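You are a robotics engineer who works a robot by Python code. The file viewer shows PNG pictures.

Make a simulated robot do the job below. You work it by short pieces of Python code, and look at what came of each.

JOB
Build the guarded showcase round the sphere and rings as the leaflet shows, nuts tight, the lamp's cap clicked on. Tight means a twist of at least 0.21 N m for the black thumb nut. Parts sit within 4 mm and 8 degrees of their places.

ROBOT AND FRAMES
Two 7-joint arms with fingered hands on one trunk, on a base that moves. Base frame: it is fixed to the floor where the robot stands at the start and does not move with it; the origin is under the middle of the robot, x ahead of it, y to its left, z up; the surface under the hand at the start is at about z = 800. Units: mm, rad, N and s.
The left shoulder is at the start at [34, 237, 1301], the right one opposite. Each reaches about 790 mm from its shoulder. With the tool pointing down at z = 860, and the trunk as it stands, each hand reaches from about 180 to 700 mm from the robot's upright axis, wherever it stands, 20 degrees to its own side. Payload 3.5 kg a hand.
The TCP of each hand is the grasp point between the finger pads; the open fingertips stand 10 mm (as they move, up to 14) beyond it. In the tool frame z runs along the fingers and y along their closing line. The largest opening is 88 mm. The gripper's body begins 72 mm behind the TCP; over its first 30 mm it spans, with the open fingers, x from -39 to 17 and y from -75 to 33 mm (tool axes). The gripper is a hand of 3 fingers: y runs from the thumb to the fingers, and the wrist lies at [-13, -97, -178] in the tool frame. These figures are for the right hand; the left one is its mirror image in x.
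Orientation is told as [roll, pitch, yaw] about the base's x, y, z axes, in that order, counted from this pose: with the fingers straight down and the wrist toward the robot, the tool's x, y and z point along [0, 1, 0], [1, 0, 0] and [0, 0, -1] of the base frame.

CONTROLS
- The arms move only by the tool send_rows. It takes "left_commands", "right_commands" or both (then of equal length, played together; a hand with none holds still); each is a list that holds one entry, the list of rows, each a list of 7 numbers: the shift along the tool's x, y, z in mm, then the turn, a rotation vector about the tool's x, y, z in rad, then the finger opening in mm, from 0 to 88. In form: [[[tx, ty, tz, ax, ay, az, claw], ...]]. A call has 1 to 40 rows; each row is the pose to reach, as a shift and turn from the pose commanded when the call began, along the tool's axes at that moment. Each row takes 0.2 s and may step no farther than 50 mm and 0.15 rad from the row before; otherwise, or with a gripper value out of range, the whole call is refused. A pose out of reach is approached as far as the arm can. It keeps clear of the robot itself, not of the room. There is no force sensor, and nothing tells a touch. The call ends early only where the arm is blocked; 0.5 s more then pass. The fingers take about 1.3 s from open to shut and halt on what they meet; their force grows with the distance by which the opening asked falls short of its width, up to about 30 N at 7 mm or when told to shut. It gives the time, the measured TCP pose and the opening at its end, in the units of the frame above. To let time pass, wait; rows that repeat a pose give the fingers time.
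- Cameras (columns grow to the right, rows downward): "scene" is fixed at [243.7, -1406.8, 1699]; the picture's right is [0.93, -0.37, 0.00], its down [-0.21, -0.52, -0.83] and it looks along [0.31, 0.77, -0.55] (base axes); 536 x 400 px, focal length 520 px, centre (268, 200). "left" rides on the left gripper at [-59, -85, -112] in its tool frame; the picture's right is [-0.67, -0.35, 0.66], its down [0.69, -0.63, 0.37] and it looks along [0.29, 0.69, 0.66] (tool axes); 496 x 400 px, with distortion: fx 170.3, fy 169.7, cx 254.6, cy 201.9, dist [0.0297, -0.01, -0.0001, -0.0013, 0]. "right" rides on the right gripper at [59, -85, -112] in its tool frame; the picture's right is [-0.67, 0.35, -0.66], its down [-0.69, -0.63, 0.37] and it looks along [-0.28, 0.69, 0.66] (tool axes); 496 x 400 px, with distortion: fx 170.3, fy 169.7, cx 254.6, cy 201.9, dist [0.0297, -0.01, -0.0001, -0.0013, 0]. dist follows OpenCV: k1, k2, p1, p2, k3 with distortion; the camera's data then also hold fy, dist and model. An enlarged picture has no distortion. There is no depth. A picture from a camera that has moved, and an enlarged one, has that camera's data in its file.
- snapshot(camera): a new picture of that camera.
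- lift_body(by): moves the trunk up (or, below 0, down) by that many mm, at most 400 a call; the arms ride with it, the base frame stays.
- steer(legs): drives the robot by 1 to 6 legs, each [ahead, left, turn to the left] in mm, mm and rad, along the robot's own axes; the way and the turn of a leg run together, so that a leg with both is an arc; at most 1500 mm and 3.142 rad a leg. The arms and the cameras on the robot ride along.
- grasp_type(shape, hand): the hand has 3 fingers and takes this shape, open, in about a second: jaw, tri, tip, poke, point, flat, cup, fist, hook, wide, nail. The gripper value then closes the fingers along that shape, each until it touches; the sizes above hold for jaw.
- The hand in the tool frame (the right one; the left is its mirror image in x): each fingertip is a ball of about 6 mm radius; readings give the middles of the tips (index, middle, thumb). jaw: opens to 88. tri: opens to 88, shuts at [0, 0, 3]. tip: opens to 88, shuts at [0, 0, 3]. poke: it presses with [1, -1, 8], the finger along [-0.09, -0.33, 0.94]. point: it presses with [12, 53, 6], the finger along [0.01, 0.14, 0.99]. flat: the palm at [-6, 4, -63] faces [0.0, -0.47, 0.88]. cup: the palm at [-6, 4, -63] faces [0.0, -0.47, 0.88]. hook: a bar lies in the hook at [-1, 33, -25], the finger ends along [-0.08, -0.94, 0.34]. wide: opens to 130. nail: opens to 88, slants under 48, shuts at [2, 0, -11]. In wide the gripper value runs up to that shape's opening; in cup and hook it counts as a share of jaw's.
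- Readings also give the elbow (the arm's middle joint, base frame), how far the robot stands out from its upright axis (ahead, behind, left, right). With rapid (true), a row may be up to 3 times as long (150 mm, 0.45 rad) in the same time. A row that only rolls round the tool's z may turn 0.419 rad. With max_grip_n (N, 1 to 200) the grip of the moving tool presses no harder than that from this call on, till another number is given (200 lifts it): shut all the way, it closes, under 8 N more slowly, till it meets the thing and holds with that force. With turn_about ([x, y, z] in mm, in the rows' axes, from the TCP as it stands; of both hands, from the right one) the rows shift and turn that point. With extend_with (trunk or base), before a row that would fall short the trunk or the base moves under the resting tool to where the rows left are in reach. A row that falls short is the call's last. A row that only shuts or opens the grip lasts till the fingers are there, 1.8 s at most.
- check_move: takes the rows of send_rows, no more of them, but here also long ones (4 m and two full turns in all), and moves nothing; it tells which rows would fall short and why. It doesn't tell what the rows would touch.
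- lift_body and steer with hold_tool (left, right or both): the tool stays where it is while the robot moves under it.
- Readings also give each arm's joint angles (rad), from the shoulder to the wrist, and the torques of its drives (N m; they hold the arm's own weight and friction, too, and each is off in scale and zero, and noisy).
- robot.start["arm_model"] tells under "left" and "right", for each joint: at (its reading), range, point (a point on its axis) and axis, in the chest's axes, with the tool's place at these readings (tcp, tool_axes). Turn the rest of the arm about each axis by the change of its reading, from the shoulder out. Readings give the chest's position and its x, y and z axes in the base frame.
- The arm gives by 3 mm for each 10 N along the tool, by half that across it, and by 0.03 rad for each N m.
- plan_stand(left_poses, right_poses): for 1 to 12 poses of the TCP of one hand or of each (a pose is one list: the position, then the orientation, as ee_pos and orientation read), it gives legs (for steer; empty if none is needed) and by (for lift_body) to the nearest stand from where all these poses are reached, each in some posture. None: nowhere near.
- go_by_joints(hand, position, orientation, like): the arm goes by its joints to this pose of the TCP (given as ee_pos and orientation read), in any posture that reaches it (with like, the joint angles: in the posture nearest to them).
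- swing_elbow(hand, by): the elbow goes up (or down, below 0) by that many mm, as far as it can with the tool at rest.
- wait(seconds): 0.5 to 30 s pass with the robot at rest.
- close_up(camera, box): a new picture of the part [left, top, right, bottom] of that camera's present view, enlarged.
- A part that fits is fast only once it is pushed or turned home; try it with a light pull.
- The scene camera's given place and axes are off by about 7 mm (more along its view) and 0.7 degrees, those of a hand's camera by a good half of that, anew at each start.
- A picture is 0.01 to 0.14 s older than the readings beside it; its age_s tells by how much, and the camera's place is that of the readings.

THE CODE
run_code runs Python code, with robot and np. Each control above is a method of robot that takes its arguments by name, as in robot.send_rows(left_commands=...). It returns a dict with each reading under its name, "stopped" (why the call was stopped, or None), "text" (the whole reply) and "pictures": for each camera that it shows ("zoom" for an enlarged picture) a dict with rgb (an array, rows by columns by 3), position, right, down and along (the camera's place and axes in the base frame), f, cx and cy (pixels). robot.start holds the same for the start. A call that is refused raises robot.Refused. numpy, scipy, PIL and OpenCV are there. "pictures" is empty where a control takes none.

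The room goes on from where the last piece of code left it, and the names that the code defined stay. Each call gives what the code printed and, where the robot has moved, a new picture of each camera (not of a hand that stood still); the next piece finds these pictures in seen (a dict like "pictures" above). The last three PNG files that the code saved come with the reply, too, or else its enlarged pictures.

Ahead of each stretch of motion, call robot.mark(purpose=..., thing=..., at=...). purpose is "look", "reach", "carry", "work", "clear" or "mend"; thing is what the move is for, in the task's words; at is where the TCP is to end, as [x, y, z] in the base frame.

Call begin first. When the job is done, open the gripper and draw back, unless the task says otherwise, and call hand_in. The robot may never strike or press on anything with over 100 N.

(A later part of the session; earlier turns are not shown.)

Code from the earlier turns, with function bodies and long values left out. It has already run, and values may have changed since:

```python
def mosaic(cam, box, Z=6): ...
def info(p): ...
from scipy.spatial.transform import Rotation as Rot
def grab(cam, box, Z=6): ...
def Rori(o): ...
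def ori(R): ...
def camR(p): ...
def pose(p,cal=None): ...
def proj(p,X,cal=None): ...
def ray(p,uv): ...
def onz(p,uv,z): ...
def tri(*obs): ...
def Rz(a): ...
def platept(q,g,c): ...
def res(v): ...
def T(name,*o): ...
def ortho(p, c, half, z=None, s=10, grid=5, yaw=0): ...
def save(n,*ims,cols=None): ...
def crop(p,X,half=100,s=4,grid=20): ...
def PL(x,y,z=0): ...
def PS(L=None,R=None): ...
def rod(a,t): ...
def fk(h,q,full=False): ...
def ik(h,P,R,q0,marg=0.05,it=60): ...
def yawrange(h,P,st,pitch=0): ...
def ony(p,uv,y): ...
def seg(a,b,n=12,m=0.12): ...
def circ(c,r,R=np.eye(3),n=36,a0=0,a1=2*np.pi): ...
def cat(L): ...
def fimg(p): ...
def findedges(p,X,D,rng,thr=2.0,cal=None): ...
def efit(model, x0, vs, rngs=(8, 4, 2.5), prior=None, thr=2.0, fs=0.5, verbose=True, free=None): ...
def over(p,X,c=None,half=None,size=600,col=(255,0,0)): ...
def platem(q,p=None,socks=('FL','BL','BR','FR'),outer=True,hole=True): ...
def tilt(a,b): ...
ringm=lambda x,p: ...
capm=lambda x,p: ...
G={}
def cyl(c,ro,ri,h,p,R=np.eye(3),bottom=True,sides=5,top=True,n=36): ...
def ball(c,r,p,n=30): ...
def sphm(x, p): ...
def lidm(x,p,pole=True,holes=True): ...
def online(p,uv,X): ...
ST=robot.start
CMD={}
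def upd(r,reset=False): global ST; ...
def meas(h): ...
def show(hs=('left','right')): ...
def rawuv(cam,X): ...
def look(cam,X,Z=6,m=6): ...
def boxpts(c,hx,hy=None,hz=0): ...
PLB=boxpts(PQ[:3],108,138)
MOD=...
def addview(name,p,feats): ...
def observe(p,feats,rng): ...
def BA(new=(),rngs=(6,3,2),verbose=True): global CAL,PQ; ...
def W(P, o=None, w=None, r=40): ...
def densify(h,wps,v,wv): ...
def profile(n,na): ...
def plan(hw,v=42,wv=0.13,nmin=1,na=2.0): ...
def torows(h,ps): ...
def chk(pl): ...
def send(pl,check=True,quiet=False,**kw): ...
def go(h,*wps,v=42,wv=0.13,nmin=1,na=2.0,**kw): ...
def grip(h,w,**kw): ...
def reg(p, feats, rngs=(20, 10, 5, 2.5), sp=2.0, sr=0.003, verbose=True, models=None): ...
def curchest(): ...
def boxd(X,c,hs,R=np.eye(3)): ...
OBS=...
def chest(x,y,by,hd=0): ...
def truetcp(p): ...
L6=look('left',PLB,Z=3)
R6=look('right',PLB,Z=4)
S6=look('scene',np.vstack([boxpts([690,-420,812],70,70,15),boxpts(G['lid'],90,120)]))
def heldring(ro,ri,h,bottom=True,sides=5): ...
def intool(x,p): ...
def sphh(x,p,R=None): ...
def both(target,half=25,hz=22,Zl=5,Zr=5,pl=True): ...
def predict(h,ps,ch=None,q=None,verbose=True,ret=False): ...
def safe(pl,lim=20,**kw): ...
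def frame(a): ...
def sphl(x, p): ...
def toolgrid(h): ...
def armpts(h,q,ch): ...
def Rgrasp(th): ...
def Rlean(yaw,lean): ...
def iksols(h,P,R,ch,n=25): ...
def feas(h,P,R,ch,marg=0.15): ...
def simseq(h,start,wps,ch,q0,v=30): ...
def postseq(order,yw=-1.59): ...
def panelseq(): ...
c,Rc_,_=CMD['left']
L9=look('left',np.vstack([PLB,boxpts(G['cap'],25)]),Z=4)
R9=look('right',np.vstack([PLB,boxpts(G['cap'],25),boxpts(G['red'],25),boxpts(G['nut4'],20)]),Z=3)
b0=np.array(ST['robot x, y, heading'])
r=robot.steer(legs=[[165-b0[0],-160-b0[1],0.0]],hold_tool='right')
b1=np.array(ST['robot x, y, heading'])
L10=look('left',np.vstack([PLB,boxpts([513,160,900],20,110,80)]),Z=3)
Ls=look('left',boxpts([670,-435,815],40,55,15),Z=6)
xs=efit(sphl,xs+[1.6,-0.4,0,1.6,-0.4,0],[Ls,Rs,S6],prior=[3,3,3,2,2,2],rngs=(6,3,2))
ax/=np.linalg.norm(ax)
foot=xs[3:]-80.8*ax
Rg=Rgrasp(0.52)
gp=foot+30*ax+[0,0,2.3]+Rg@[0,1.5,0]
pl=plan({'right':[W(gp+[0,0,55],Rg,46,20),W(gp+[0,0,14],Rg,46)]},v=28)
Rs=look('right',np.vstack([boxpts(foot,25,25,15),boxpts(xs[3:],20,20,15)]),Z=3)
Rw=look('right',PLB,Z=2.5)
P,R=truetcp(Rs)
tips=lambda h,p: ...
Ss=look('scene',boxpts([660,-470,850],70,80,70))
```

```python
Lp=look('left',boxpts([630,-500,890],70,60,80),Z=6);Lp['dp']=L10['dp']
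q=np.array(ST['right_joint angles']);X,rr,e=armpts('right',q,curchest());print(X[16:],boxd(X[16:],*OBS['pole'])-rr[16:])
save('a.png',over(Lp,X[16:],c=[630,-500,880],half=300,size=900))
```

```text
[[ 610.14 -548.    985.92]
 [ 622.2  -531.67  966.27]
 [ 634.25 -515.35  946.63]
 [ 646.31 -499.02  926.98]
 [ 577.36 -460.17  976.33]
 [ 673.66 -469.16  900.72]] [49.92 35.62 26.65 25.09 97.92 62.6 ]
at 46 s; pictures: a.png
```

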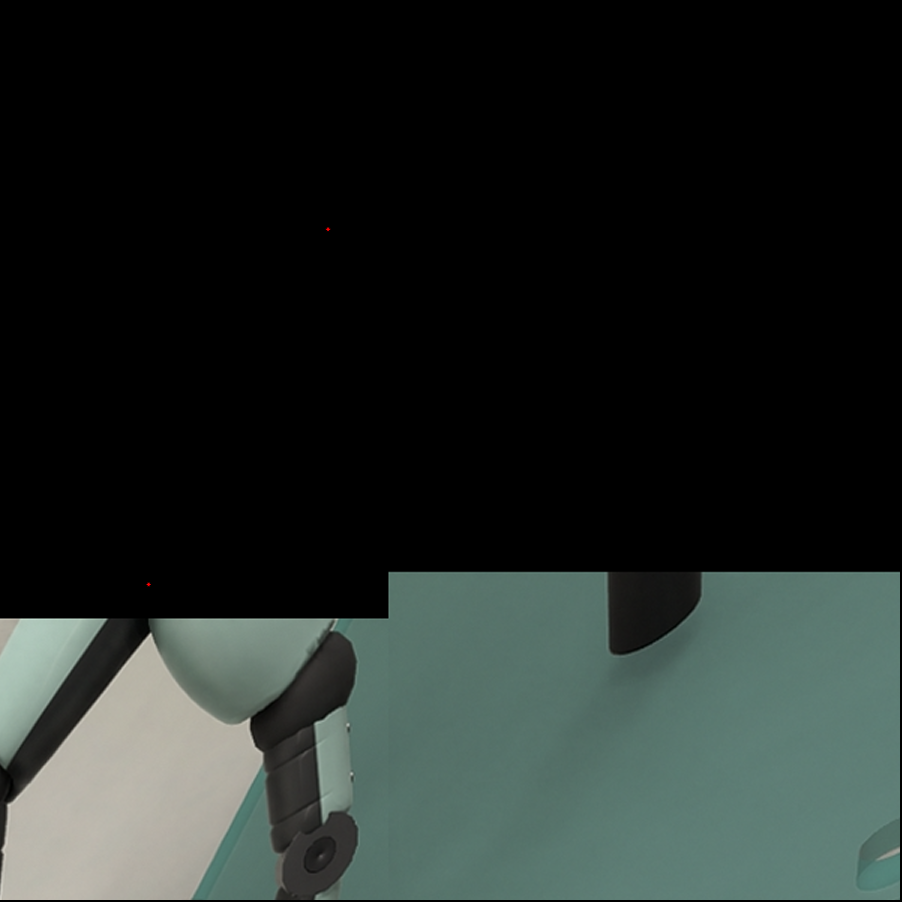

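```python
c,Rc_,_=CMD['right'];c2=c+(gp+[0,0,0.8]-P)
pl=plan({'right':[W(c2,None,42)]},v=8);pl['right'].append((c2,Rc_,0))
send(pl,max_grip_n=25)
def sphx(x,p): # foot centre + axis rotvec offset about given frame FR0
    R=Rot.from_rotvec(FR0@np.array([x[3],x[4],0])).as_matrix()@FR0;b=np.array(x[:3])
    return cat([cyl(b+R[:,2]*43,11.9,0,42,p,R,top=False,bottom=False,sides=14),ball(b+R[:,2]*80.8,12.3,p)])
Rs=look('right',np.vstack([boxpts(foot,25,25,15),boxpts(xs[3:],20,20,15)]),Z=3)
Rw=look('right',PLB,Z=2.5);reg(Rw,['plate']);Rs['dp']=Rw['dp'];P,R=truetcp(Rs);print(P,P-gp,R.T@(foot+30*ax-P))
Ls=look('left',boxpts([670,-435,815],40,55,15),Z=6);Lw=look('left',PLB,Z=2.5);reg(Lw,['plate']);Ls['dp']=Lw['dp']
save('a.png',over(Rs,np.vstack([sphl(xs,Rs)[0],tips('right',Rs)]),size=800),over(Ls,np.vstack([sphl(xs,Ls)[0],tips('right',Rs)]),size=800))
```

```text
5 rows
t 49.1 stopped None base [163.6, -169.0, -0.002] chest [143.4, -169.4, 1289.9]
right [667.1, -422.8, 818.5] [0.519, 0.0, 0.358] w 18.0 | meas-cmd [ 0.49 -0.45  0.35] [-0.94 -0.35  6.46] 
   elbow [345.3, -551.9, 1076.1] q [0.482, 0.597, -0.456, 0.955, 1.843, -0.979, -0.255] 
   tau [11.3, 6.49, 3.85, 3.49, 0.41, 0.2, -0.01] tips [[4.6, 13.7, 2.8], [-8.1, 12.9, 3.0], [0.2, -15.5, 2.3]]
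reg right [-0.97  0.67  0.5  -0.91  0.55 -1.72] n 143 in1px 0.97 med 0.15
[ 666.12 -422.38  818.93] [-2.38 -0.61 -1.  ] [-0.86  0.95  1.  ]
reg left [ 15.46   5.67  -6.16 -22.7   17.7  -17.76] n 189 in1px 0.67 med 0.40
at 49 s; pictures: scene, right, a.png
```

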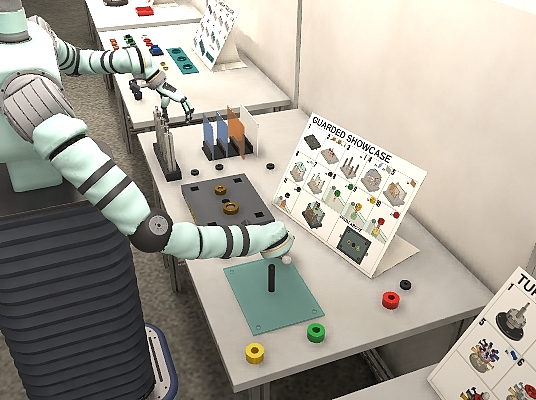

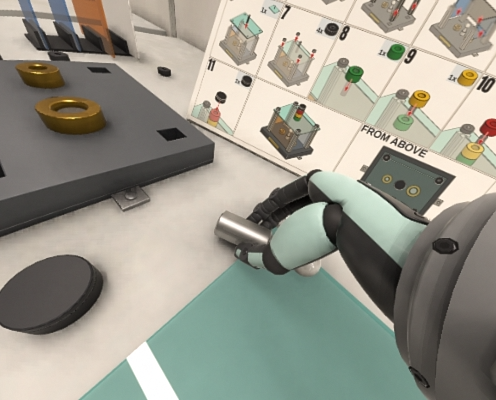

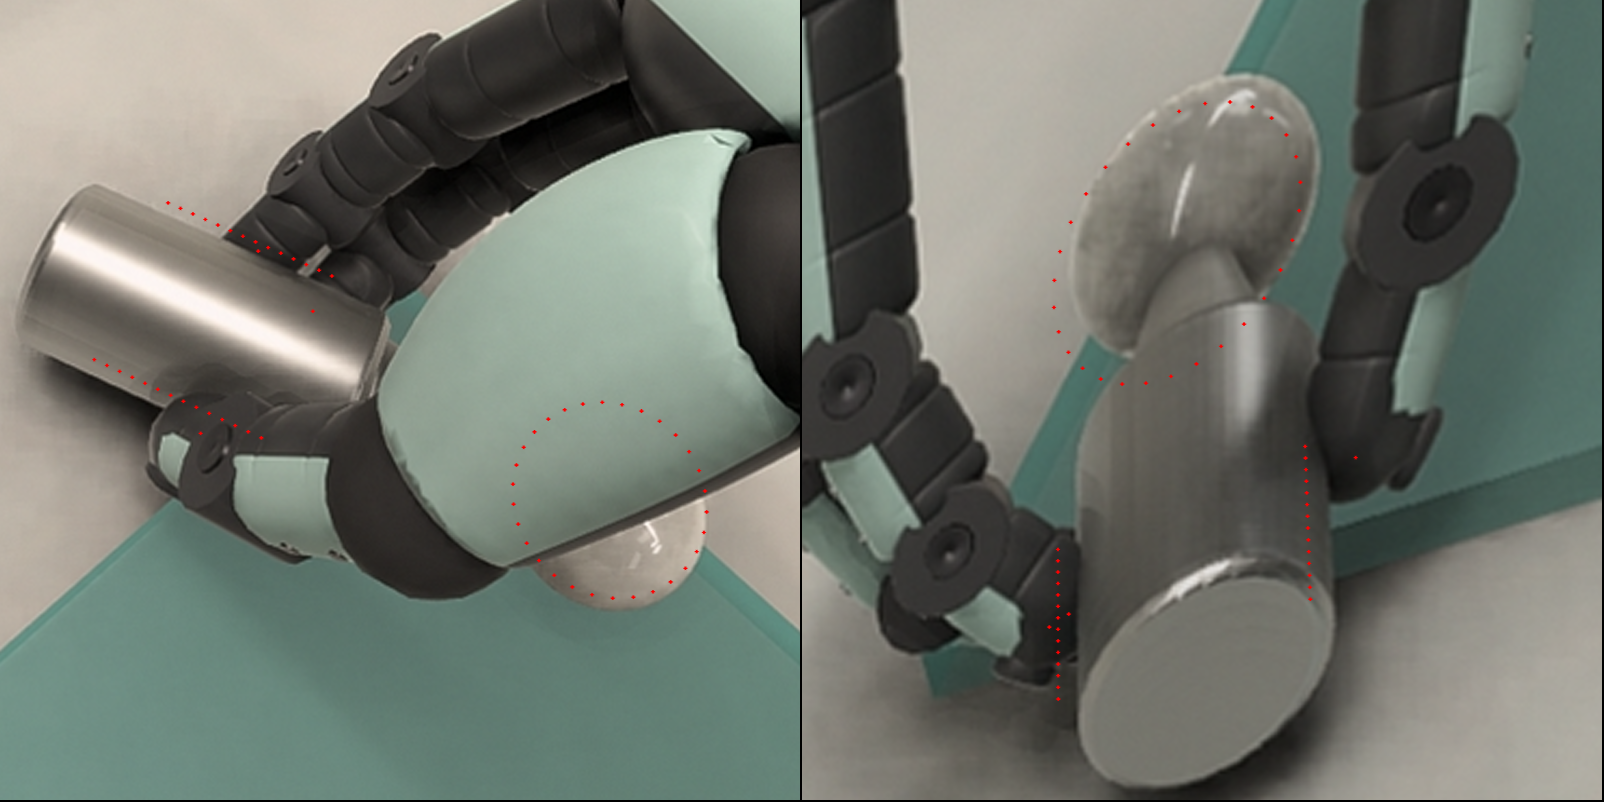

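```python
def regp(p,feats=('plate',),verbose=True):
    best=None;sc=p['f']/681.
    for rngs in ((4,2.5,2),(9*sc+2,5,2.5),(18*sc+2,9*sc+2,5,2.5)):
        p['dp']=np.zeros(6);reg(p,list(feats),rngs=rngs,verbose=False)
        n=0
        for k in feats:
            X,D=MOD[k][0](G[k],p);o,nn,ok=findedges(p,X,D,2.5);n+=(ok&(np.abs(((proj(p,X)-o)*nn).sum(1))<0.7)).sum()
        if best is None or n>best[0]: best=(n,p['dp'].copy())
    p['dp']=best[1]
    if verbose: print('regp',p['cam'],p['dp']*[1,1,1,1e3,1e3,1e3],'inliers',best[0])
regp(Lw)
Ls['dp']=Lw['dp']
FR0=frame(ax);xh=efit(sphx,[*foot,0,0],[Ls,Rs],prior=[2,2,2,.05,.05],rngs=(14,7,3))
Rp=Rot.from_rotvec(FR0@np.array([xh[3],xh[4],0])).as_matrix()@FR0
P,R=truetcp(Rs);ft_t=R.T@(xh[:3]-P);ax_t=R.T@Rp[:,2];print(ft_t,ax_t)
def upright(Rnom,a_t):
    a=Rnom@a_t;v=np.cross(a,[0,0,1.]);return Rot.from_rotvec(v/np.linalg.norm(v)*np.arcsin(np.linalg.norm(v))).as_matrix()@Rnom
Ru=upright(Rlean(0.7,1.05),ax_t);print(ori(Ru))
c=CMD['right'][0]
pl=plan({'right':[W(c+[0,0,32],Rlean(0.37,-0.42),0,20),W([655,-350,880],Ru)]},v=20,wv=0.11)
predict('right',pl['right']);print(chk(pl))
```

```text
regp left [-0.44  0.03  1.35 -0.76 -0.03 -0.02] inliers 247
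fit [ 653.9328 -395.3132  817.7894    0.0232    0.0195] inl [(46, 58), (29, 58)] in1px 0.83 med 0.33
[25.16 -1.98 15.66] [-0.86  0.01 -0.51]
[-1.04 -0.01  0.7 ]
right end elbow [ 297.36 -512.81 1029.7 ] q [ 0.34  0.45 -0.87  1.63 -0.28 -1.24  0.56] bad [] column 71 
   near: {'plate': (36, 16, 'cam'), 'pole': (17, 0, 'W')}
every row is in reach
right fingertips at the last pose, as now bent (base frame): [[666.0, -341.0, 875.0], [669.0, -347.0, 887.0], [644.0, -361.0, 879.0]]
at 49 s; pictures: scene
```

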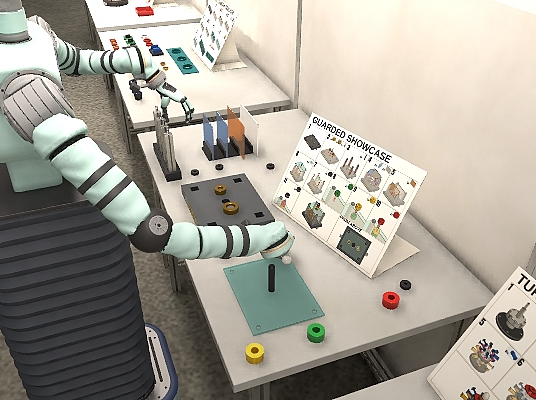

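```python
robot.mark(purpose='mend',thing='fallen sphere: lift and turn upright',at=[655,-350,880])
send(pl)
def sphu(x,p):
    R=tilt(x[3],x[4]);b=np.array(x[:3])
    return cat([cyl(b+R[:,2]*43,11.9,0,42.3,p,R,top=False,bottom=True,sides=14),ball(b+R[:,2]*80.8,12.3,p)])
def fitsph(views):
    P,R=meas('right');f=P+R@ft_t;a=R@ax_t;vs=[]
    for cam in views:
        z=look(cam,boxpts(f+a*45,18,18,52),Z=3 if cam=='right' else 6)
        if cam!='scene': w=look(cam,PLB,Z=2.5);regp(w);z['dp']=w['dp']
        vs.append(z)
    P,R=truetcp(vs[0]);f=P+R@ft_t;a=R@ax_t
    x=efit(sphu,[*f,-a[1],a[0]],vs,prior=[2,2,2,.05,.05],rngs=(16,8,4,2.5))
    print('foot in tool',R.T@(x[:3]-P),'axis',R.T@tilt(x[3],x[4])[:,2],'tcp',P)
    save('a.png',*[over(p,sphu(x,p)[0]) for p in vs]);return x,P,R
x,P,R=fitsph(['right','scene','left'])
```

```text
17 rows
t 53.0 stopped None base [163.6, -169.0, -0.002] chest [143.1, -169.3, 1290.4]
right [654.1, -349.4, 882.6] [-1.034, -0.021, 0.703] w 0.0 | meas-cmd [-0.9  0.6  2.6] [ 6.37 -2.78  3.15] 
   elbow [287.9, -512.4, 1026.2] q [0.307, 0.438, -0.843, 1.655, -0.3, -1.22, 0.524] 
   tau [8.04, 1.5, 3.31, 4.4, -0.36, -0.05, 0.02] tips [[5.2, -2.1, 1.5], [-6.1, 3.3, 3.9], [-0.5, 1.2, 0.3]]
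regp right [-0.85 -0.12 -2.03 -0.72 -3.11 -1.21] inliers 89
regp left [-0.37  0.34 -0.01 -0.19  0.79 -0.77] inliers 252
fit [ 652.9964 -352.547   848.3236   -0.0021   -0.0352] inl [(29, 76), (26, 76), (7, 76)] in1px 0.58 med 0.72
foot in tool [27.09 -2.76 18.39] axis [-0.85 -0.   -0.53] tcp [ 653.21 -349.7   881.06]
at 53 s; pictures: scene, right, a.png
```

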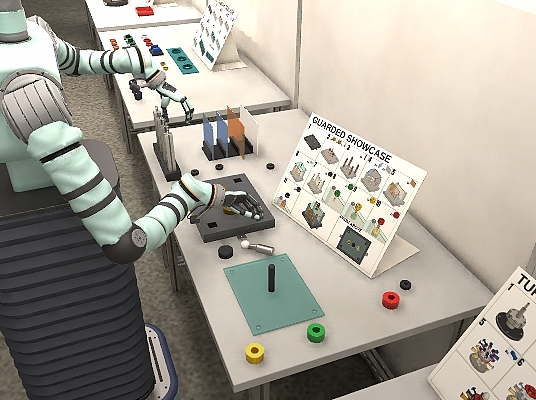

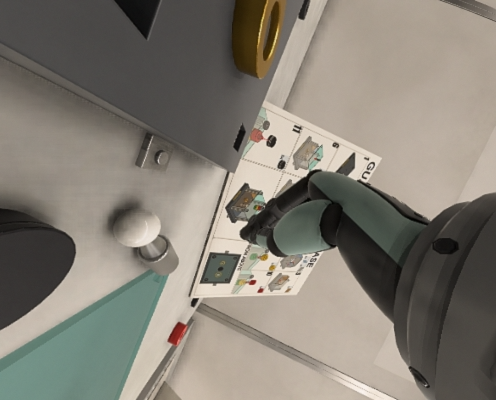

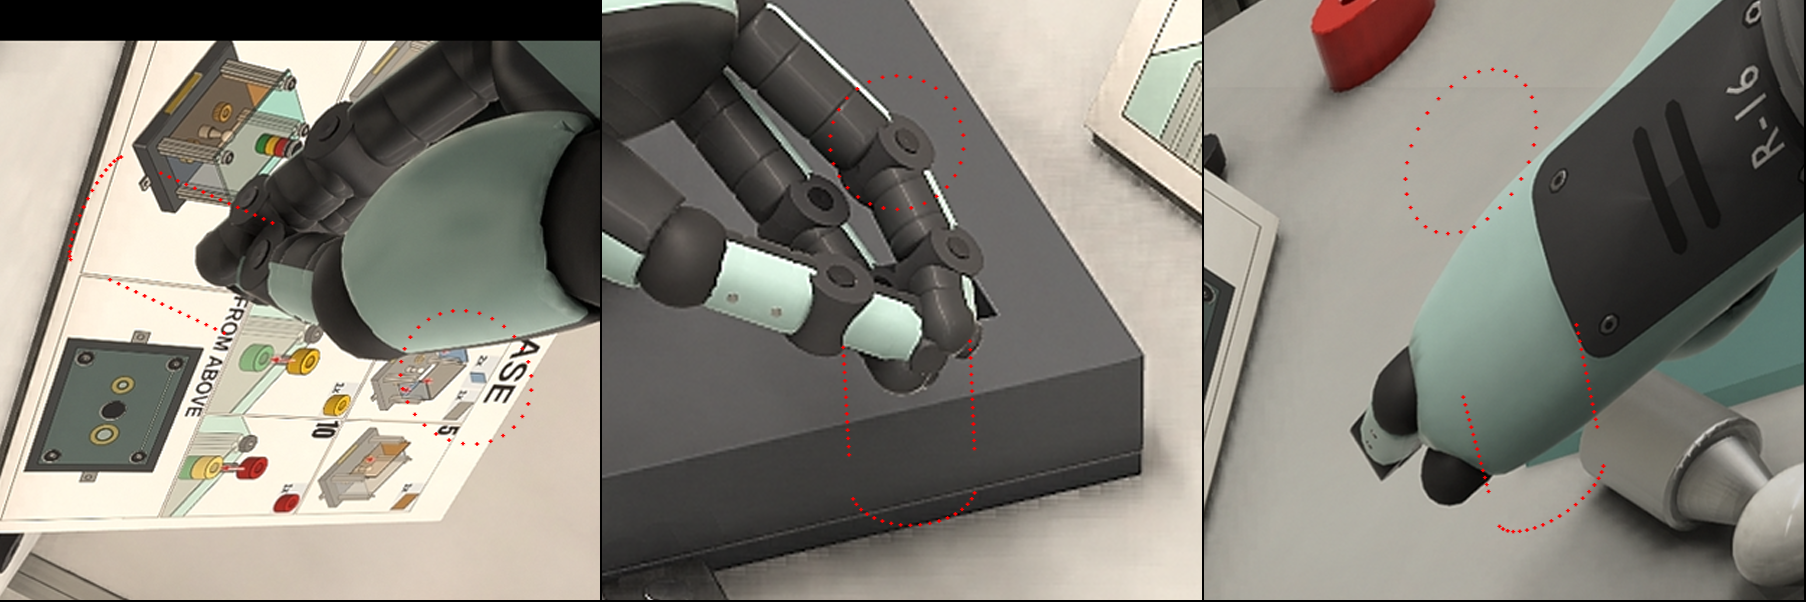

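```python
Rw=look('right',np.vstack([PLB,boxpts([640,-400,812],60,50,12),boxpts(G['cap'],20)]),Z=2.5);regp(Rw,('plate','cap','lid'))
Ss=look('scene',np.vstack([boxpts([640,-400,812],70,60,15),boxpts(G['lid'],90,120),boxpts(G['cap'],25)]))
Ls=look('left',boxpts([640,-400,812],50,40,12),Z=6);Ls['dp']=Lw['dp'];print(Ls['position'],Lw['position'])
save('a.png',ortho(Ss,[630,-400,812],80,s=5,grid=10),ortho(Rw,[630,-400,812],80,s=5,grid=10))
efit(lidm,G['lid'],[Ss],prior=[3,3,0,.03,0,0,0,0,0,0,0,0],rngs=(6,3,2));print(G['lid'][:4])
```

```text
regp right [-0.94 -0.33 -1.72 -0.04 -1.58  0.41] inliers 141
[ 437.8   23.7 1130.3] [ 437.8   23.3 1129.2]
fit [ 610.5401 -545.4622  805.9627   -0.0238    0.        0.       87.985   118.0196    5.155     7.9047   76.        6.0478] inl [(189, 194)] in1px 0.99 med 0.07
[ 610.56 -545.47  805.96   -0.02]
at 53 s; pictures: a.png
```

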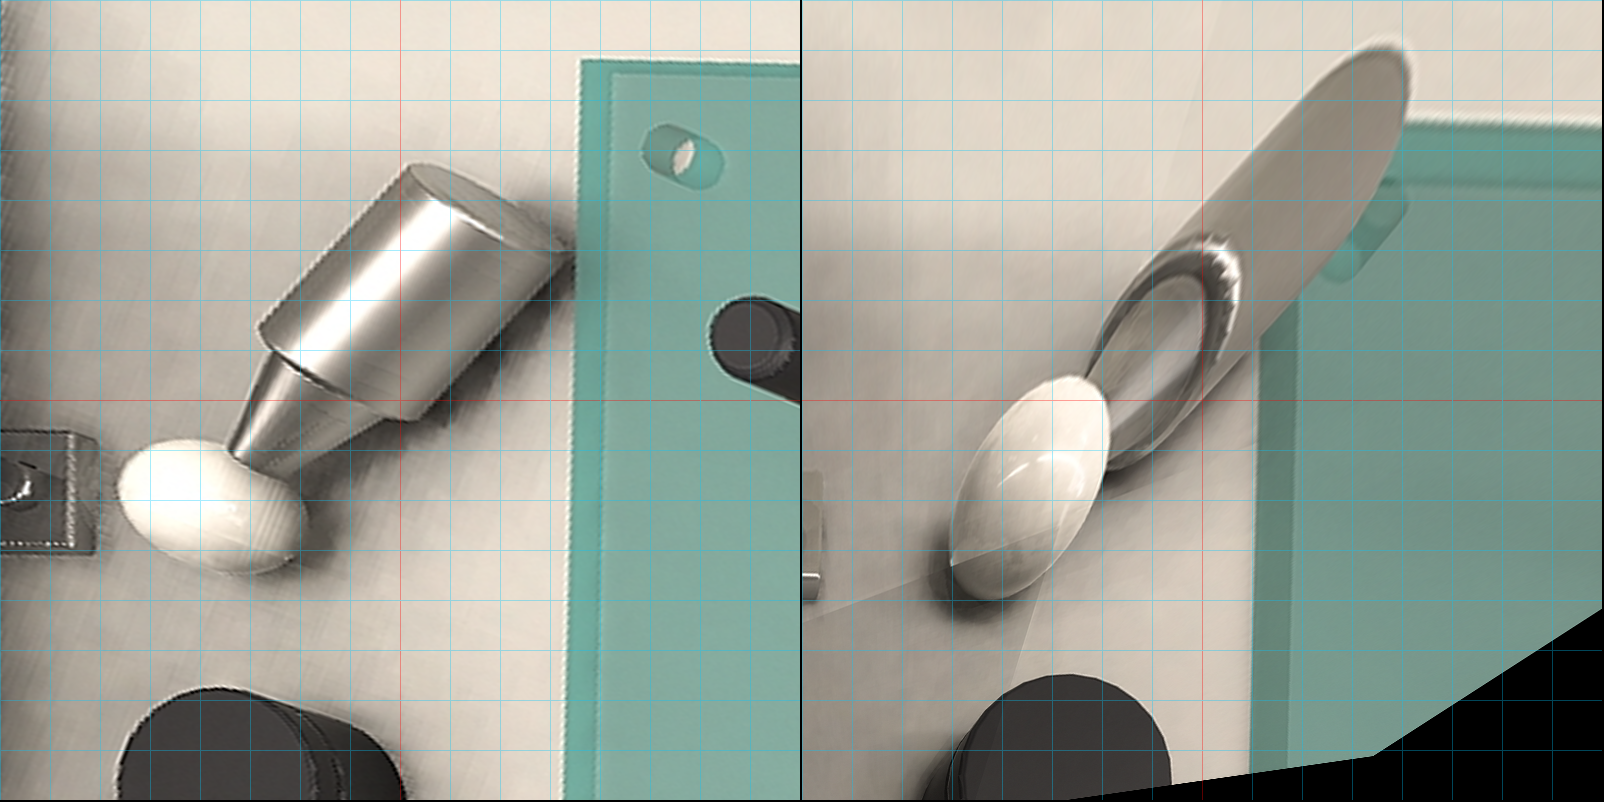

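```python
xs=efit(sphl,[668,-418,812,608.6,-362.5,812.4],[Ss,Rw],prior=[2,2,.5,2,2,.5],rngs=(6,3,2))
ax=xs[3:]-xs[:3];ax/=np.linalg.norm(ax);bc=xs[3:].copy();foot=bc-80.8*ax;print(foot,ax)
a2=np.r_[ax[:2],0]/np.linalg.norm(ax[:2]);yw=np.arctan2(a2[1],a2[0])-np.pi/2;print(yw)
bt=np.array([-1.5,-1,2.]);Rg=Rlean(yw,0.6);gp=bc-Rg@bt;print(gp)
robot.mark(purpose='mend',thing='fallen sphere: pinch its ball',at=[float(v) for v in gp])
pl=plan({'right':[W(gp+[0,0,48],Rlean(yw,0.66),42,15),W(gp+[0,0,14],Rg,42)]},v=18,wv=0.09)
safe(pl,15)
Rs=look('right',np.vstack([boxpts(foot,15,15,12),boxpts(bc,25,25,20)]),Z=3)
Rw=look('right',np.vstack([PLB,boxpts(G['cap'],20)]),Z=2.5);regp(Rw,('plate','cap','lid'));Rs['dp']=Rw['dp'];P,R=truetcp(Rs);print(P,P-gp,R.T@(bc-P))
Ss=look('scene',boxpts([630,-390,830],70,60,40))
save('a.png',over(Rs,np.vstack([sphl(xs,Rs)[0],tips('right',Rs)]),size=800),over(Ss,np.vstack([sphl(xs,Ss)[0],tips('right',Rs)]),size=800,half=160))
```

```text
fit [ 667.7703 -418.2643  812.1738  608.3107 -363.4916  812.5489] inl [(51, 58), (53, 58)] in1px 0.95 med 0.09
[ 667.74 -418.23  812.17] [-0.74  0.68  0.  ]
0.8264049365555737
[ 607.25 -361.15  813.35]
right end elbow [ 276.32 -566.86 1050.36] q [ 0.27  0.64 -0.84  1.72  0.17 -0.93  0.38] bad [] column 69 
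   near: {'plate': (40, 0, 'cam')}
8 rows
t 55.1 stopped None base [163.6, -169.0, -0.002] chest [143.0, -169.6, 1290.8]
right [608.5, -362.2, 828.2] [-0.602, -0.006, 0.826] w 40.0 | meas-cmd [ 1.25 -1.05  0.85] [ 3.06 -5.54 -0.41] 
   elbow [279.4, -569.2, 1051.0] q [0.272, 0.653, -0.845, 1.735, 0.166, -0.934, 0.396] 
   tau [7.2, 4.32, 3.8, 4.38, -0.27, 0.01, 0.02] tips [[5.2, 25.9, 4.0], [-9.0, 27.4, 2.5], [-0.4, -26.7, 1.6]]
regp right [-0.04 -0.19 -1.54  2.14  0.16  0.42] inliers 217
[ 608.46 -362.2   826.61] [ 1.21 -1.05 13.25] [ 7.3  -1.15 12.03]
at 55 s; pictures: scene, right, a.png
```

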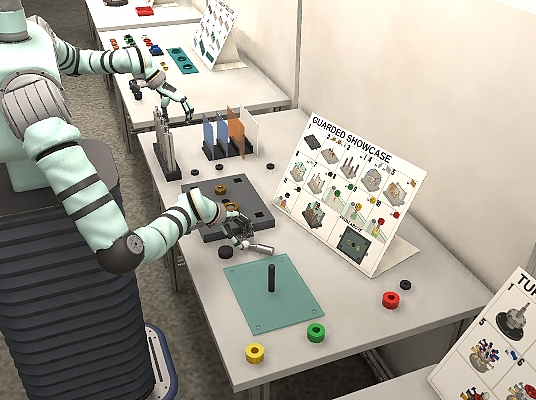

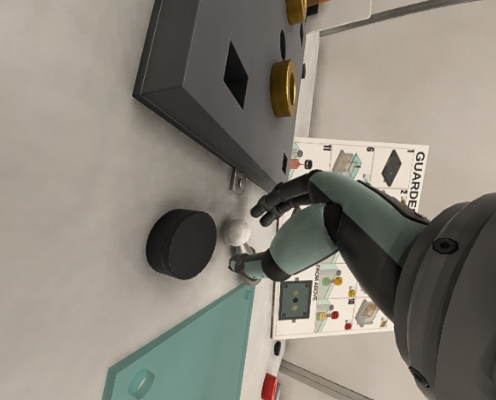

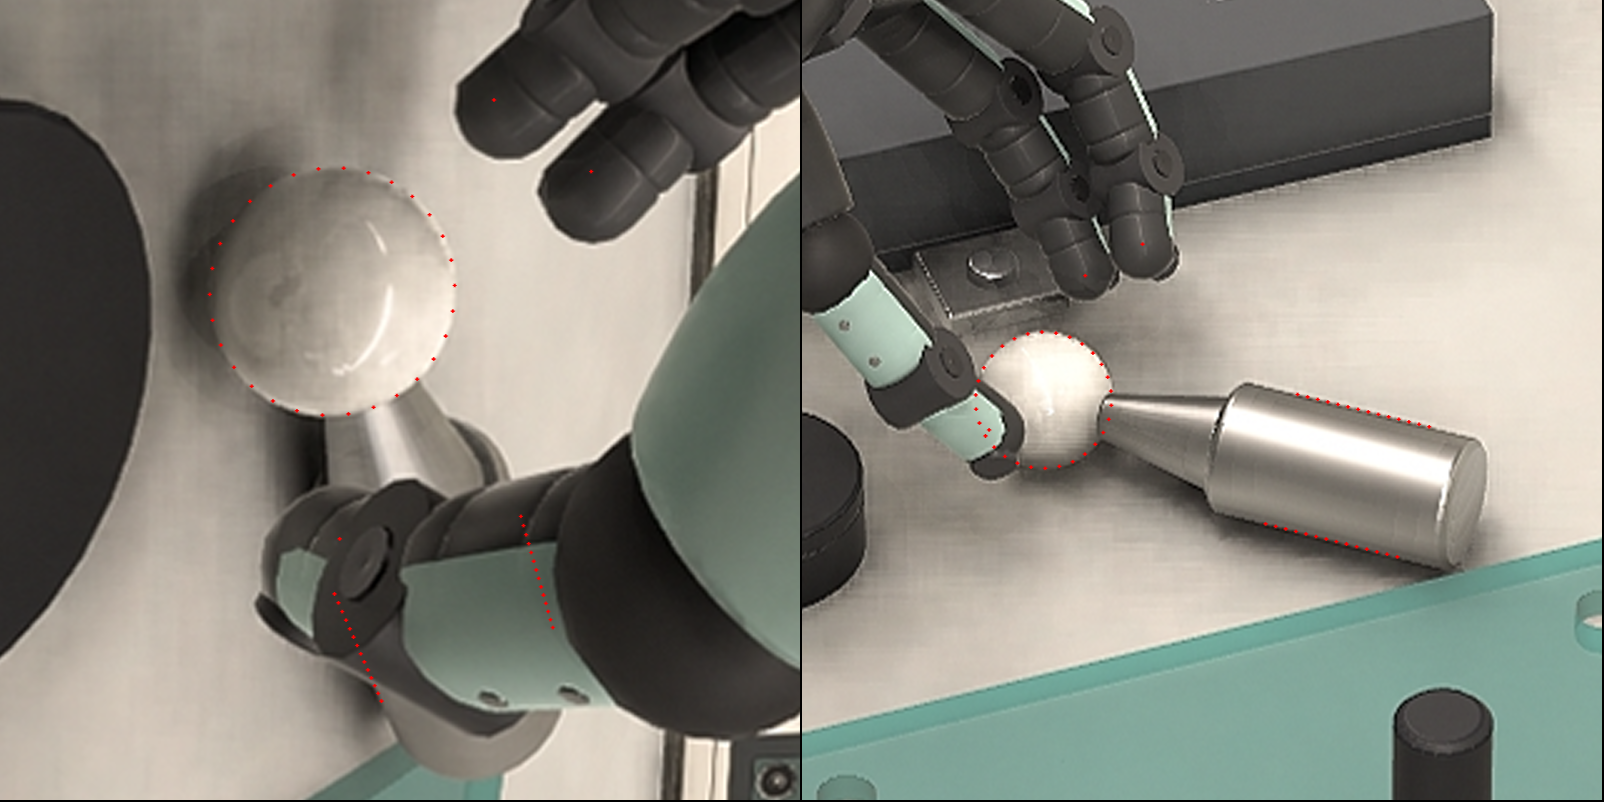

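```python
bt=np.array([-1.5,-1,1.3]);gp=bc-Rg@bt
c,Rc_,_=CMD['right'];c2=c+(gp-P)
pl=plan({'right':[W(c2,None,36)]},v=8);pl['right'].append((c2,Rc_,0))
send(pl,max_grip_n=7)
def ballintool(x0=None):
    P,R=meas('right');z=look('right',boxpts(P,22,22,22),Z=4);z['dp']=np.zeros(6)
    x=efit(lambda x,p:ball(x,12.3,p,60),P+R@(bt if x0 is None else x0),[z],prior=[1.5]*3,rngs=(16,8,4,2.5));return R.T@(x-P),z,x
b0,z0,xb=ballintool();print(b0)
Ss=look('scene',boxpts([630,-390,830],70,60,40))
save('a.png',over(z0,ball(xb,12.3,z0,60)[0],size=800,half=130),over(Ss,sphl(xs,Ss)[0],size=800,half=160))
```

```text
5 rows
t 57.4 stopped None base [163.6, -169.0, -0.002] chest [143.0, -169.7, 1290.8]
right [608.1, -361.8, 815.8] [-0.602, -0.006, 0.826] w 17.8 | meas-cmd [ 1.77 -1.43  2.28] [ 3.06 -5.54 -0.41] 
   elbow [272.5, -564.2, 1047.8] q [0.269, 0.63, -0.852, 1.686, 0.126, -0.894, 0.398] 
   tau [7.08, 3.7, 3.54, 4.42, -0.12, 0.07, 0.04] tips [[5.6, 14.8, 4.0], [-9.4, 12.2, 3.0], [-0.4, -19.0, 2.8]]
fit [ 606.6947 -364.3543  814.8063] inl [(42, 60)] in1px 1.00 med 0.18
[-0.02 -2.84  1.2 ]
at 57 s; pictures: scene, right, a.png
```

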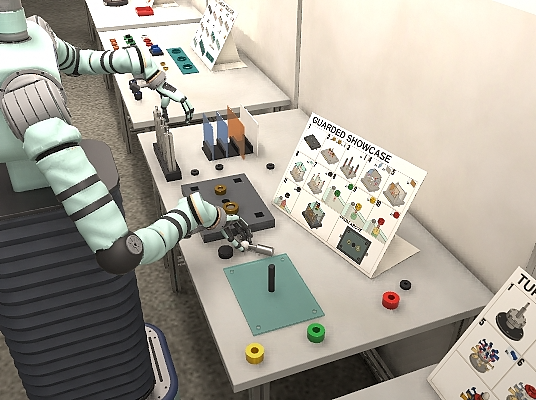

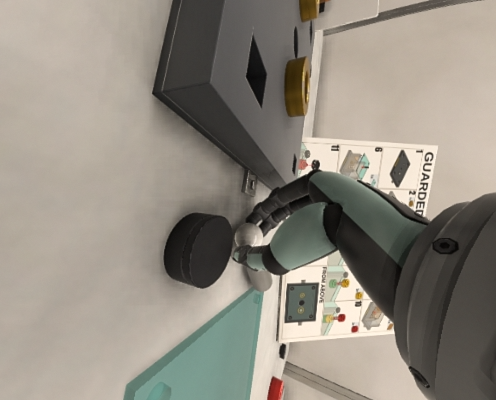

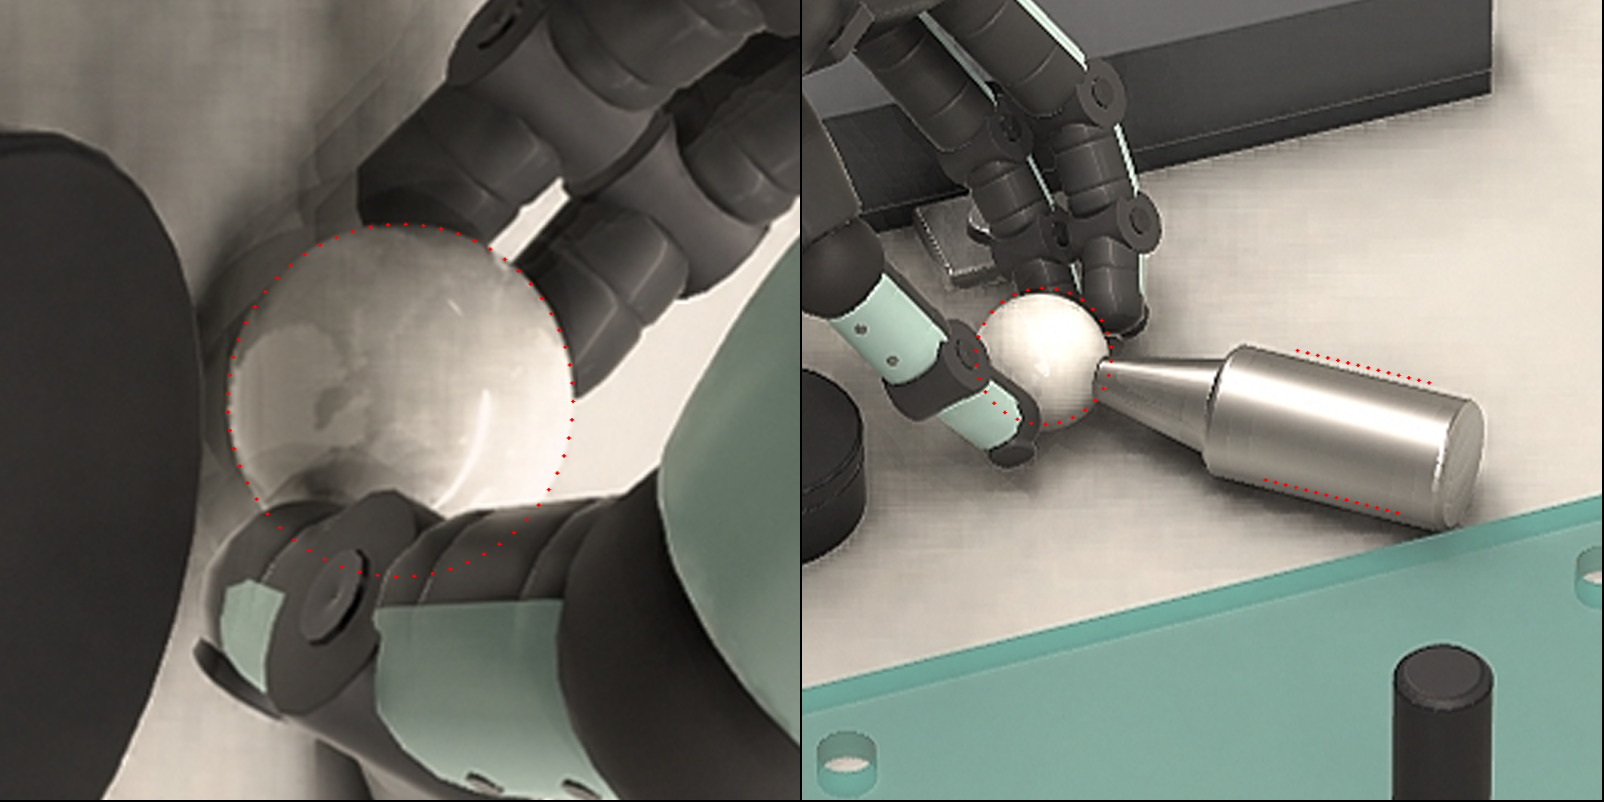

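```python
robot.mark(purpose='mend',thing='fallen sphere: tip it up on its foot',at=[645,-398,883])
Bc0=CMD['right'][0]+CMD['right'][1]@b0;Rc0=CMD['right'][1].copy();ytool=np.array([a2[1],-a2[0],0]);ytool*=np.sign(ytool@Rc0[:,1])
def arc(phi,drag):
    B=Bc0+a2*(80.8*np.cos(phi)-12*np.sin(phi)-80.8+drag)+np.array([0,0,80.8*np.sin(phi)+12*np.cos(phi)-12])
    R=Rlean(yw,0.6-phi*0.88);return (B-R@b0,R,0)
s_=profile(8,2)[0]
pl={'right':[arc(0.8*s,34*s) for s in s_]}
safe(pl,15)
b1,z1,xb=ballintool(b0);print(b1)
Ss=look('scene',boxpts([630,-390,840],70,60,50))
save('a.png',over(z1,ball(xb,12.3,z1,60)[0],size=800,half=130),over(Ss,np.array([xb]),c=[630,-390,840],size=800,half=160))
```

```text
right end elbow [ 345.94 -615.27 1137.46] q [ 0.59  0.9  -0.97  1.6   1.45 -0.77  0.01] bad [] column 107 
   near: {'plate': (45, 0, 'palm')}
8 rows
t 59.4 stopped None base [163.5, -169.0, -0.002] chest [143.8, -169.0, 1290.2]
right [606.7, -360.0, 869.5] [0.104, -0.002, 0.828] w 19.6 | meas-cmd [0.44 0.31 1.44] [ 1.47 -1.35  1.6 ] 
   elbow [345.2, -617.5, 1138.5] q [0.585, 0.915, -0.962, 1.616, 1.447, -0.778, 0.014] 
   tau [11.07, 6.94, 5.74, 2.58, 0.14, 0.22, -0.01] tips [[5.5, 13.8, 2.8], [-10.3, 11.5, 2.6], [0.3, -18.1, 1.8]]
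fit [ 608.5138 -361.405   865.0164] inl [(42, 60)] in1px 0.64 med 0.39
[-2.74  0.18  4.22]
at 59 s; pictures: scene, right, a.png
```

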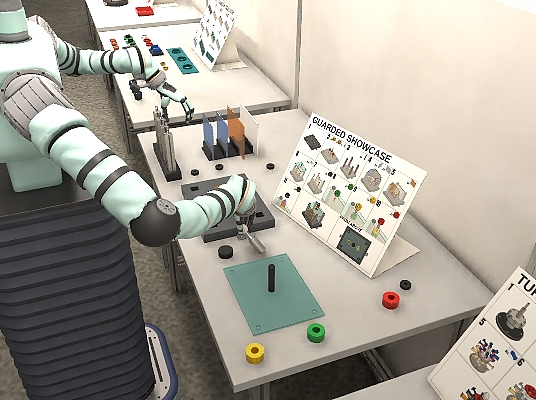

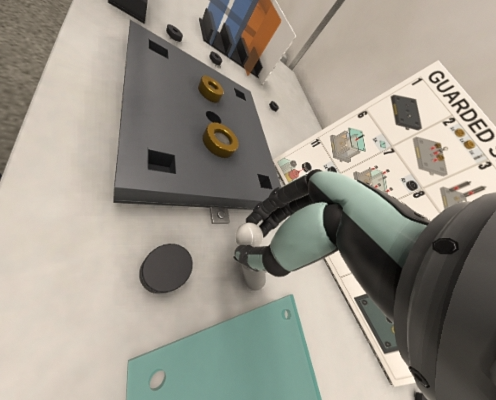

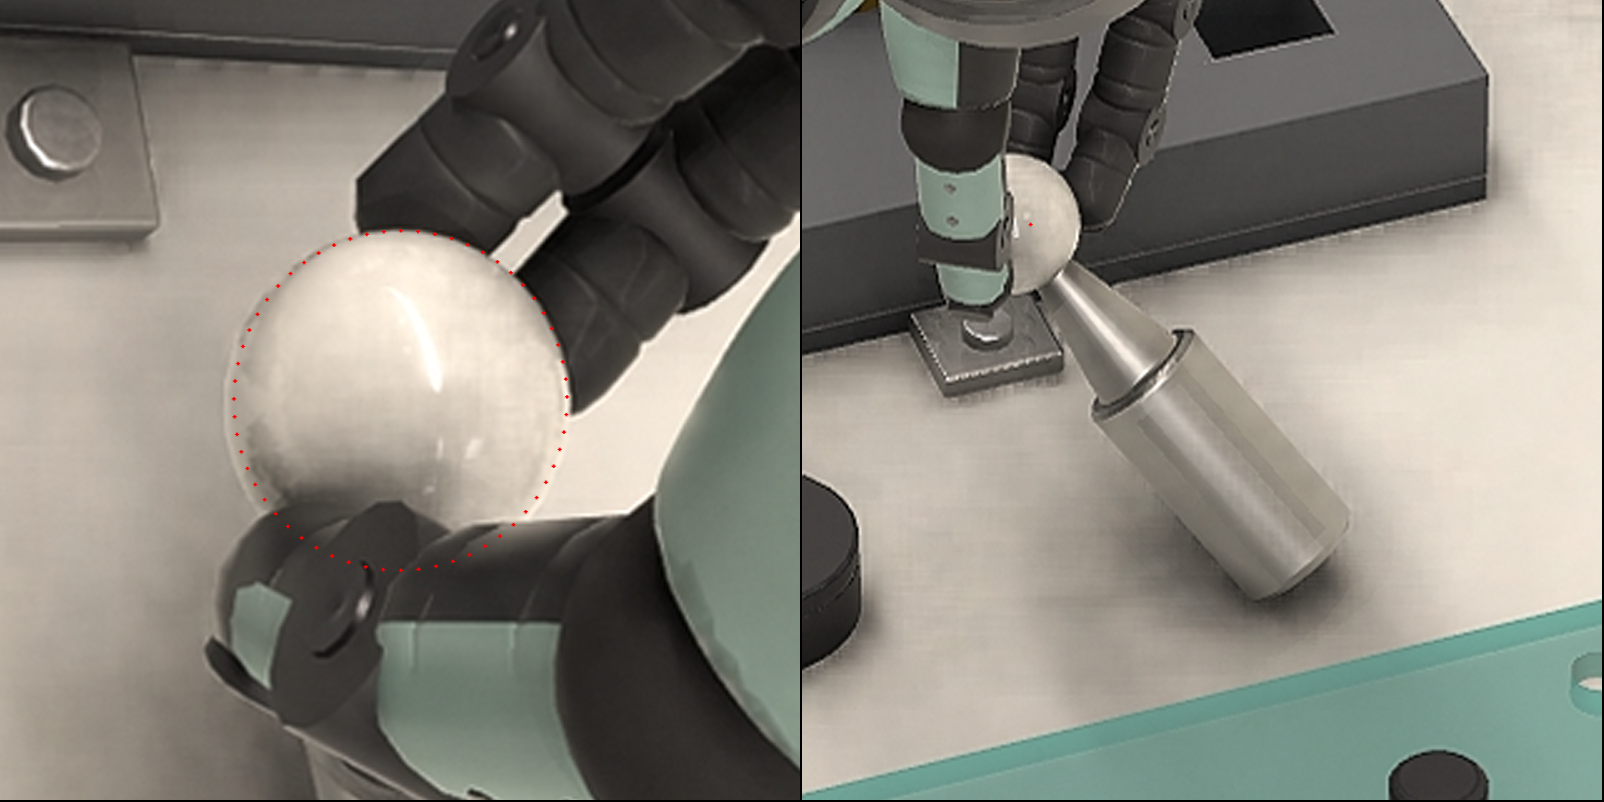

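```python
Ls=look('left',boxpts([630,-385,840],40,40,45),Z=6);Lw=look('left',PLB,Z=2.5);regp(Lw);Ls['dp']=Lw['dp']
Rw=look('right',np.vstack([PLB,boxpts(G['cap'],20)]),Z=2.5);regp(Rw,('plate','cap','lid'));z1['dp']=Rw['dp'];P,R=truetcp(z1)
B=P+R@[-1,-2.3,2.2];f=B-80.8*(a2*np.cos(0.78)+[0,0,np.sin(0.78)])
xs=efit(sphl,[*f,*B],[Ss,Ls,z1],prior=[3,3,3,2,2,2],rngs=(10,5,2.5))
B=xs[3:];a_=B-xs[:3];a_/=np.linalg.norm(a_);f=B-80.8*a_;phi=np.arcsin(a_[2]);ah=np.r_[a_[:2],0]/np.linalg.norm(a_[:2])
piv=f+11.5*(ah*np.sin(phi)-np.array([0,0,np.cos(phi)]));print('phi',phi,'ah',ah,a2,'pivot',piv,'ball in tool',R.T@(B-P))
save('a.png',*[over(p,sphl(xs,p)[0]) for p in (Ss,Ls,z1)])
```

```text
regp left [ 0.19  0.27  0.85  1.33 -0.82 -0.49] inliers 251
regp right [-1.09  1.08 -0.86 -1.68  2.55 -1.47] inliers 320
fit [ 644.6698 -400.2027  808.0464  604.2386 -361.7604  867.0148] inl [(43, 58), (49, 58), (43, 58)] in1px 0.87 med 0.25
phi 0.8130903658241475 ah [-0.72  0.69  0.  ] [-0.74  0.68  0.  ] pivot [ 638.43 -394.27  800.42] ball in tool [-1.01 -2.59  1.24]
at 59 s; pictures: a.png
```

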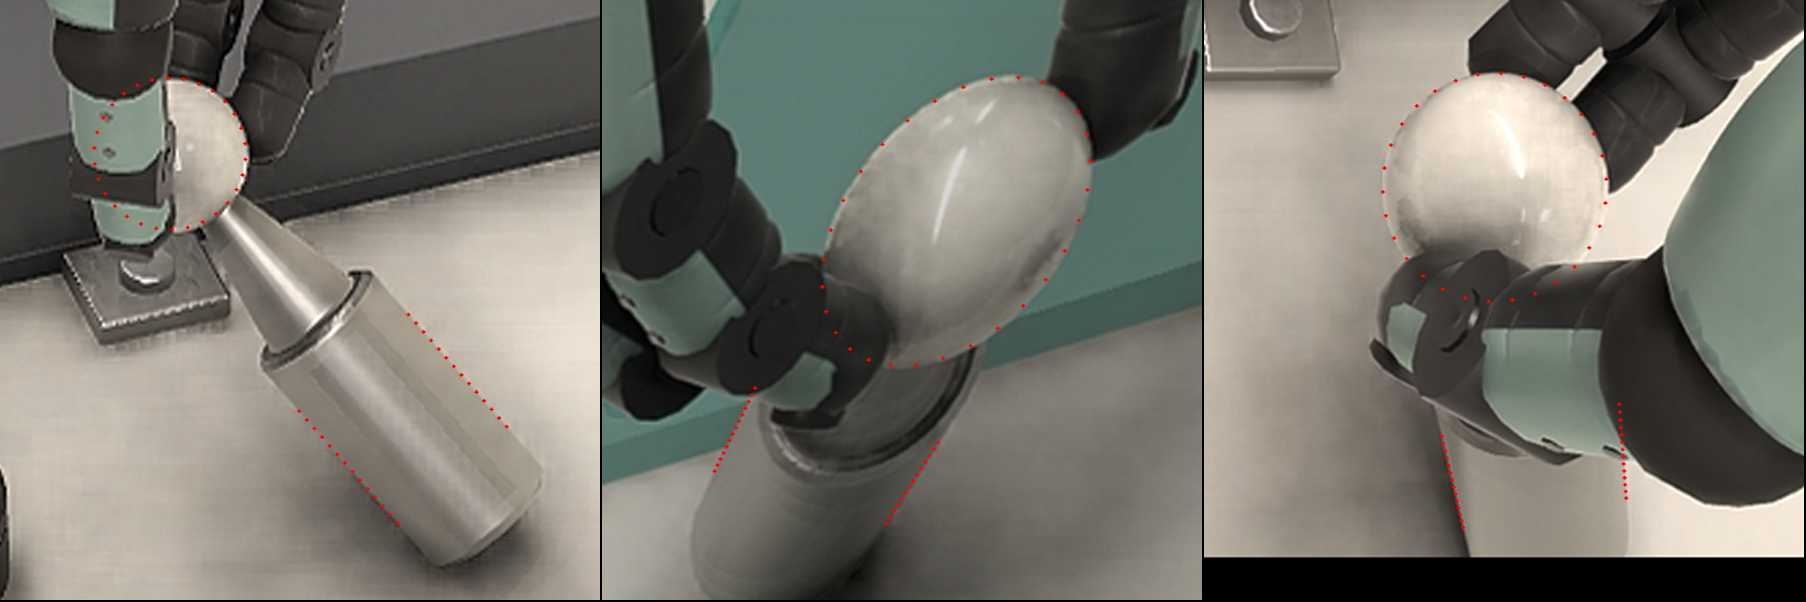

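```python
bt=R.T@(B-P);Bc0=CMD['right'][0]+CMD['right'][1]@bt;Rc0=CMD['right'][1].copy();axr=np.cross(ah,[0,0,1.])
def arc2(s):
    d=s*(np.pi/2-phi);Rr=Rot.from_rotvec(axr*d).as_matrix();Bn=Bc0+(Rr@(B-piv)-(B-piv))-[0,0,0.6*s]
    Rn=Rot.from_rotvec(axr*d*0.8).as_matrix()@Rc0;return (Bn-Rn@bt,Rn,0)
pl={'right':[arc2(s) for s in profile(8,2)[0]]};print(pl['right'][-1][0],ori(pl['right'][-1][1]))
safe(pl,15)
fx=piv-11.5*ah
Ss=look('scene',boxpts([*fx[:2],845],30,30,55));Ls=look('left',boxpts([*fx[:2],845],25,25,50),Z=6);Lw=look('left',PLB,Z=2.5);regp(Lw);Ls['dp']=Lw['dp']
Rs=look('right',boxpts([*fx[:2],845],20,20,50),Z=3);Rw=look('right',np.vstack([PLB,boxpts(G['cap'],20)]),Z=2.5);regp(Rw,('plate','cap','lid'));Rs['dp']=Rw['dp']
x=efit(sphu,[*fx[:2],800,0,0],[Ss,Ls,Rs],prior=[3,3,1,.08,.08],rngs=(14,7,3))
save('a.png',*[over(p,sphu(x,p)[0]) for p in (Ss,Ls,Rs)])
```

```text
[ 649.46 -401.38  881.95] [ 0.71 -0.01  0.82]
right end elbow [ 418.35 -531.06 1134.55] q [ 0.82  0.61 -0.82  0.56  2.57 -1.55 -0.49] bad [] column 171 
   near: {}
8 rows
t 61.4 stopped None base [163.6, -169.0, -0.002] chest [144.1, -168.6, 1290.3]
right [650.7, -399.7, 882.4] [0.712, -0.01, 0.824] w 0.9 | meas-cmd [1.24 1.68 0.45] [2.02 0.71 0.43] 
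   elbow [417.3, -535.3, 1132.0] q [0.801, 0.618, -0.787, 0.599, 2.539, -1.545, -0.466] 
   tau [13.76, 7.25, 2.99, 2.29, 0.37, 0.02, 0.02] tips [[5.6, 5.8, 3.7], [-9.3, 4.5, 2.4], [0.1, -9.7, 3.2]]
regp left [ 0.28  0.32  0.78  1.38 -0.74 -0.43] inliers 249
regp right [-0.73  0.04  1.32 -0.58  0.27 -0.19] inliers 314
fit [ 643.2874 -416.5036  802.0491   -0.1711    0.0422] inl [(19, 76), (19, 76), (17, 76)] in1px 0.56 med 0.84
at 61 s; pictures: scene, right, a.png
```

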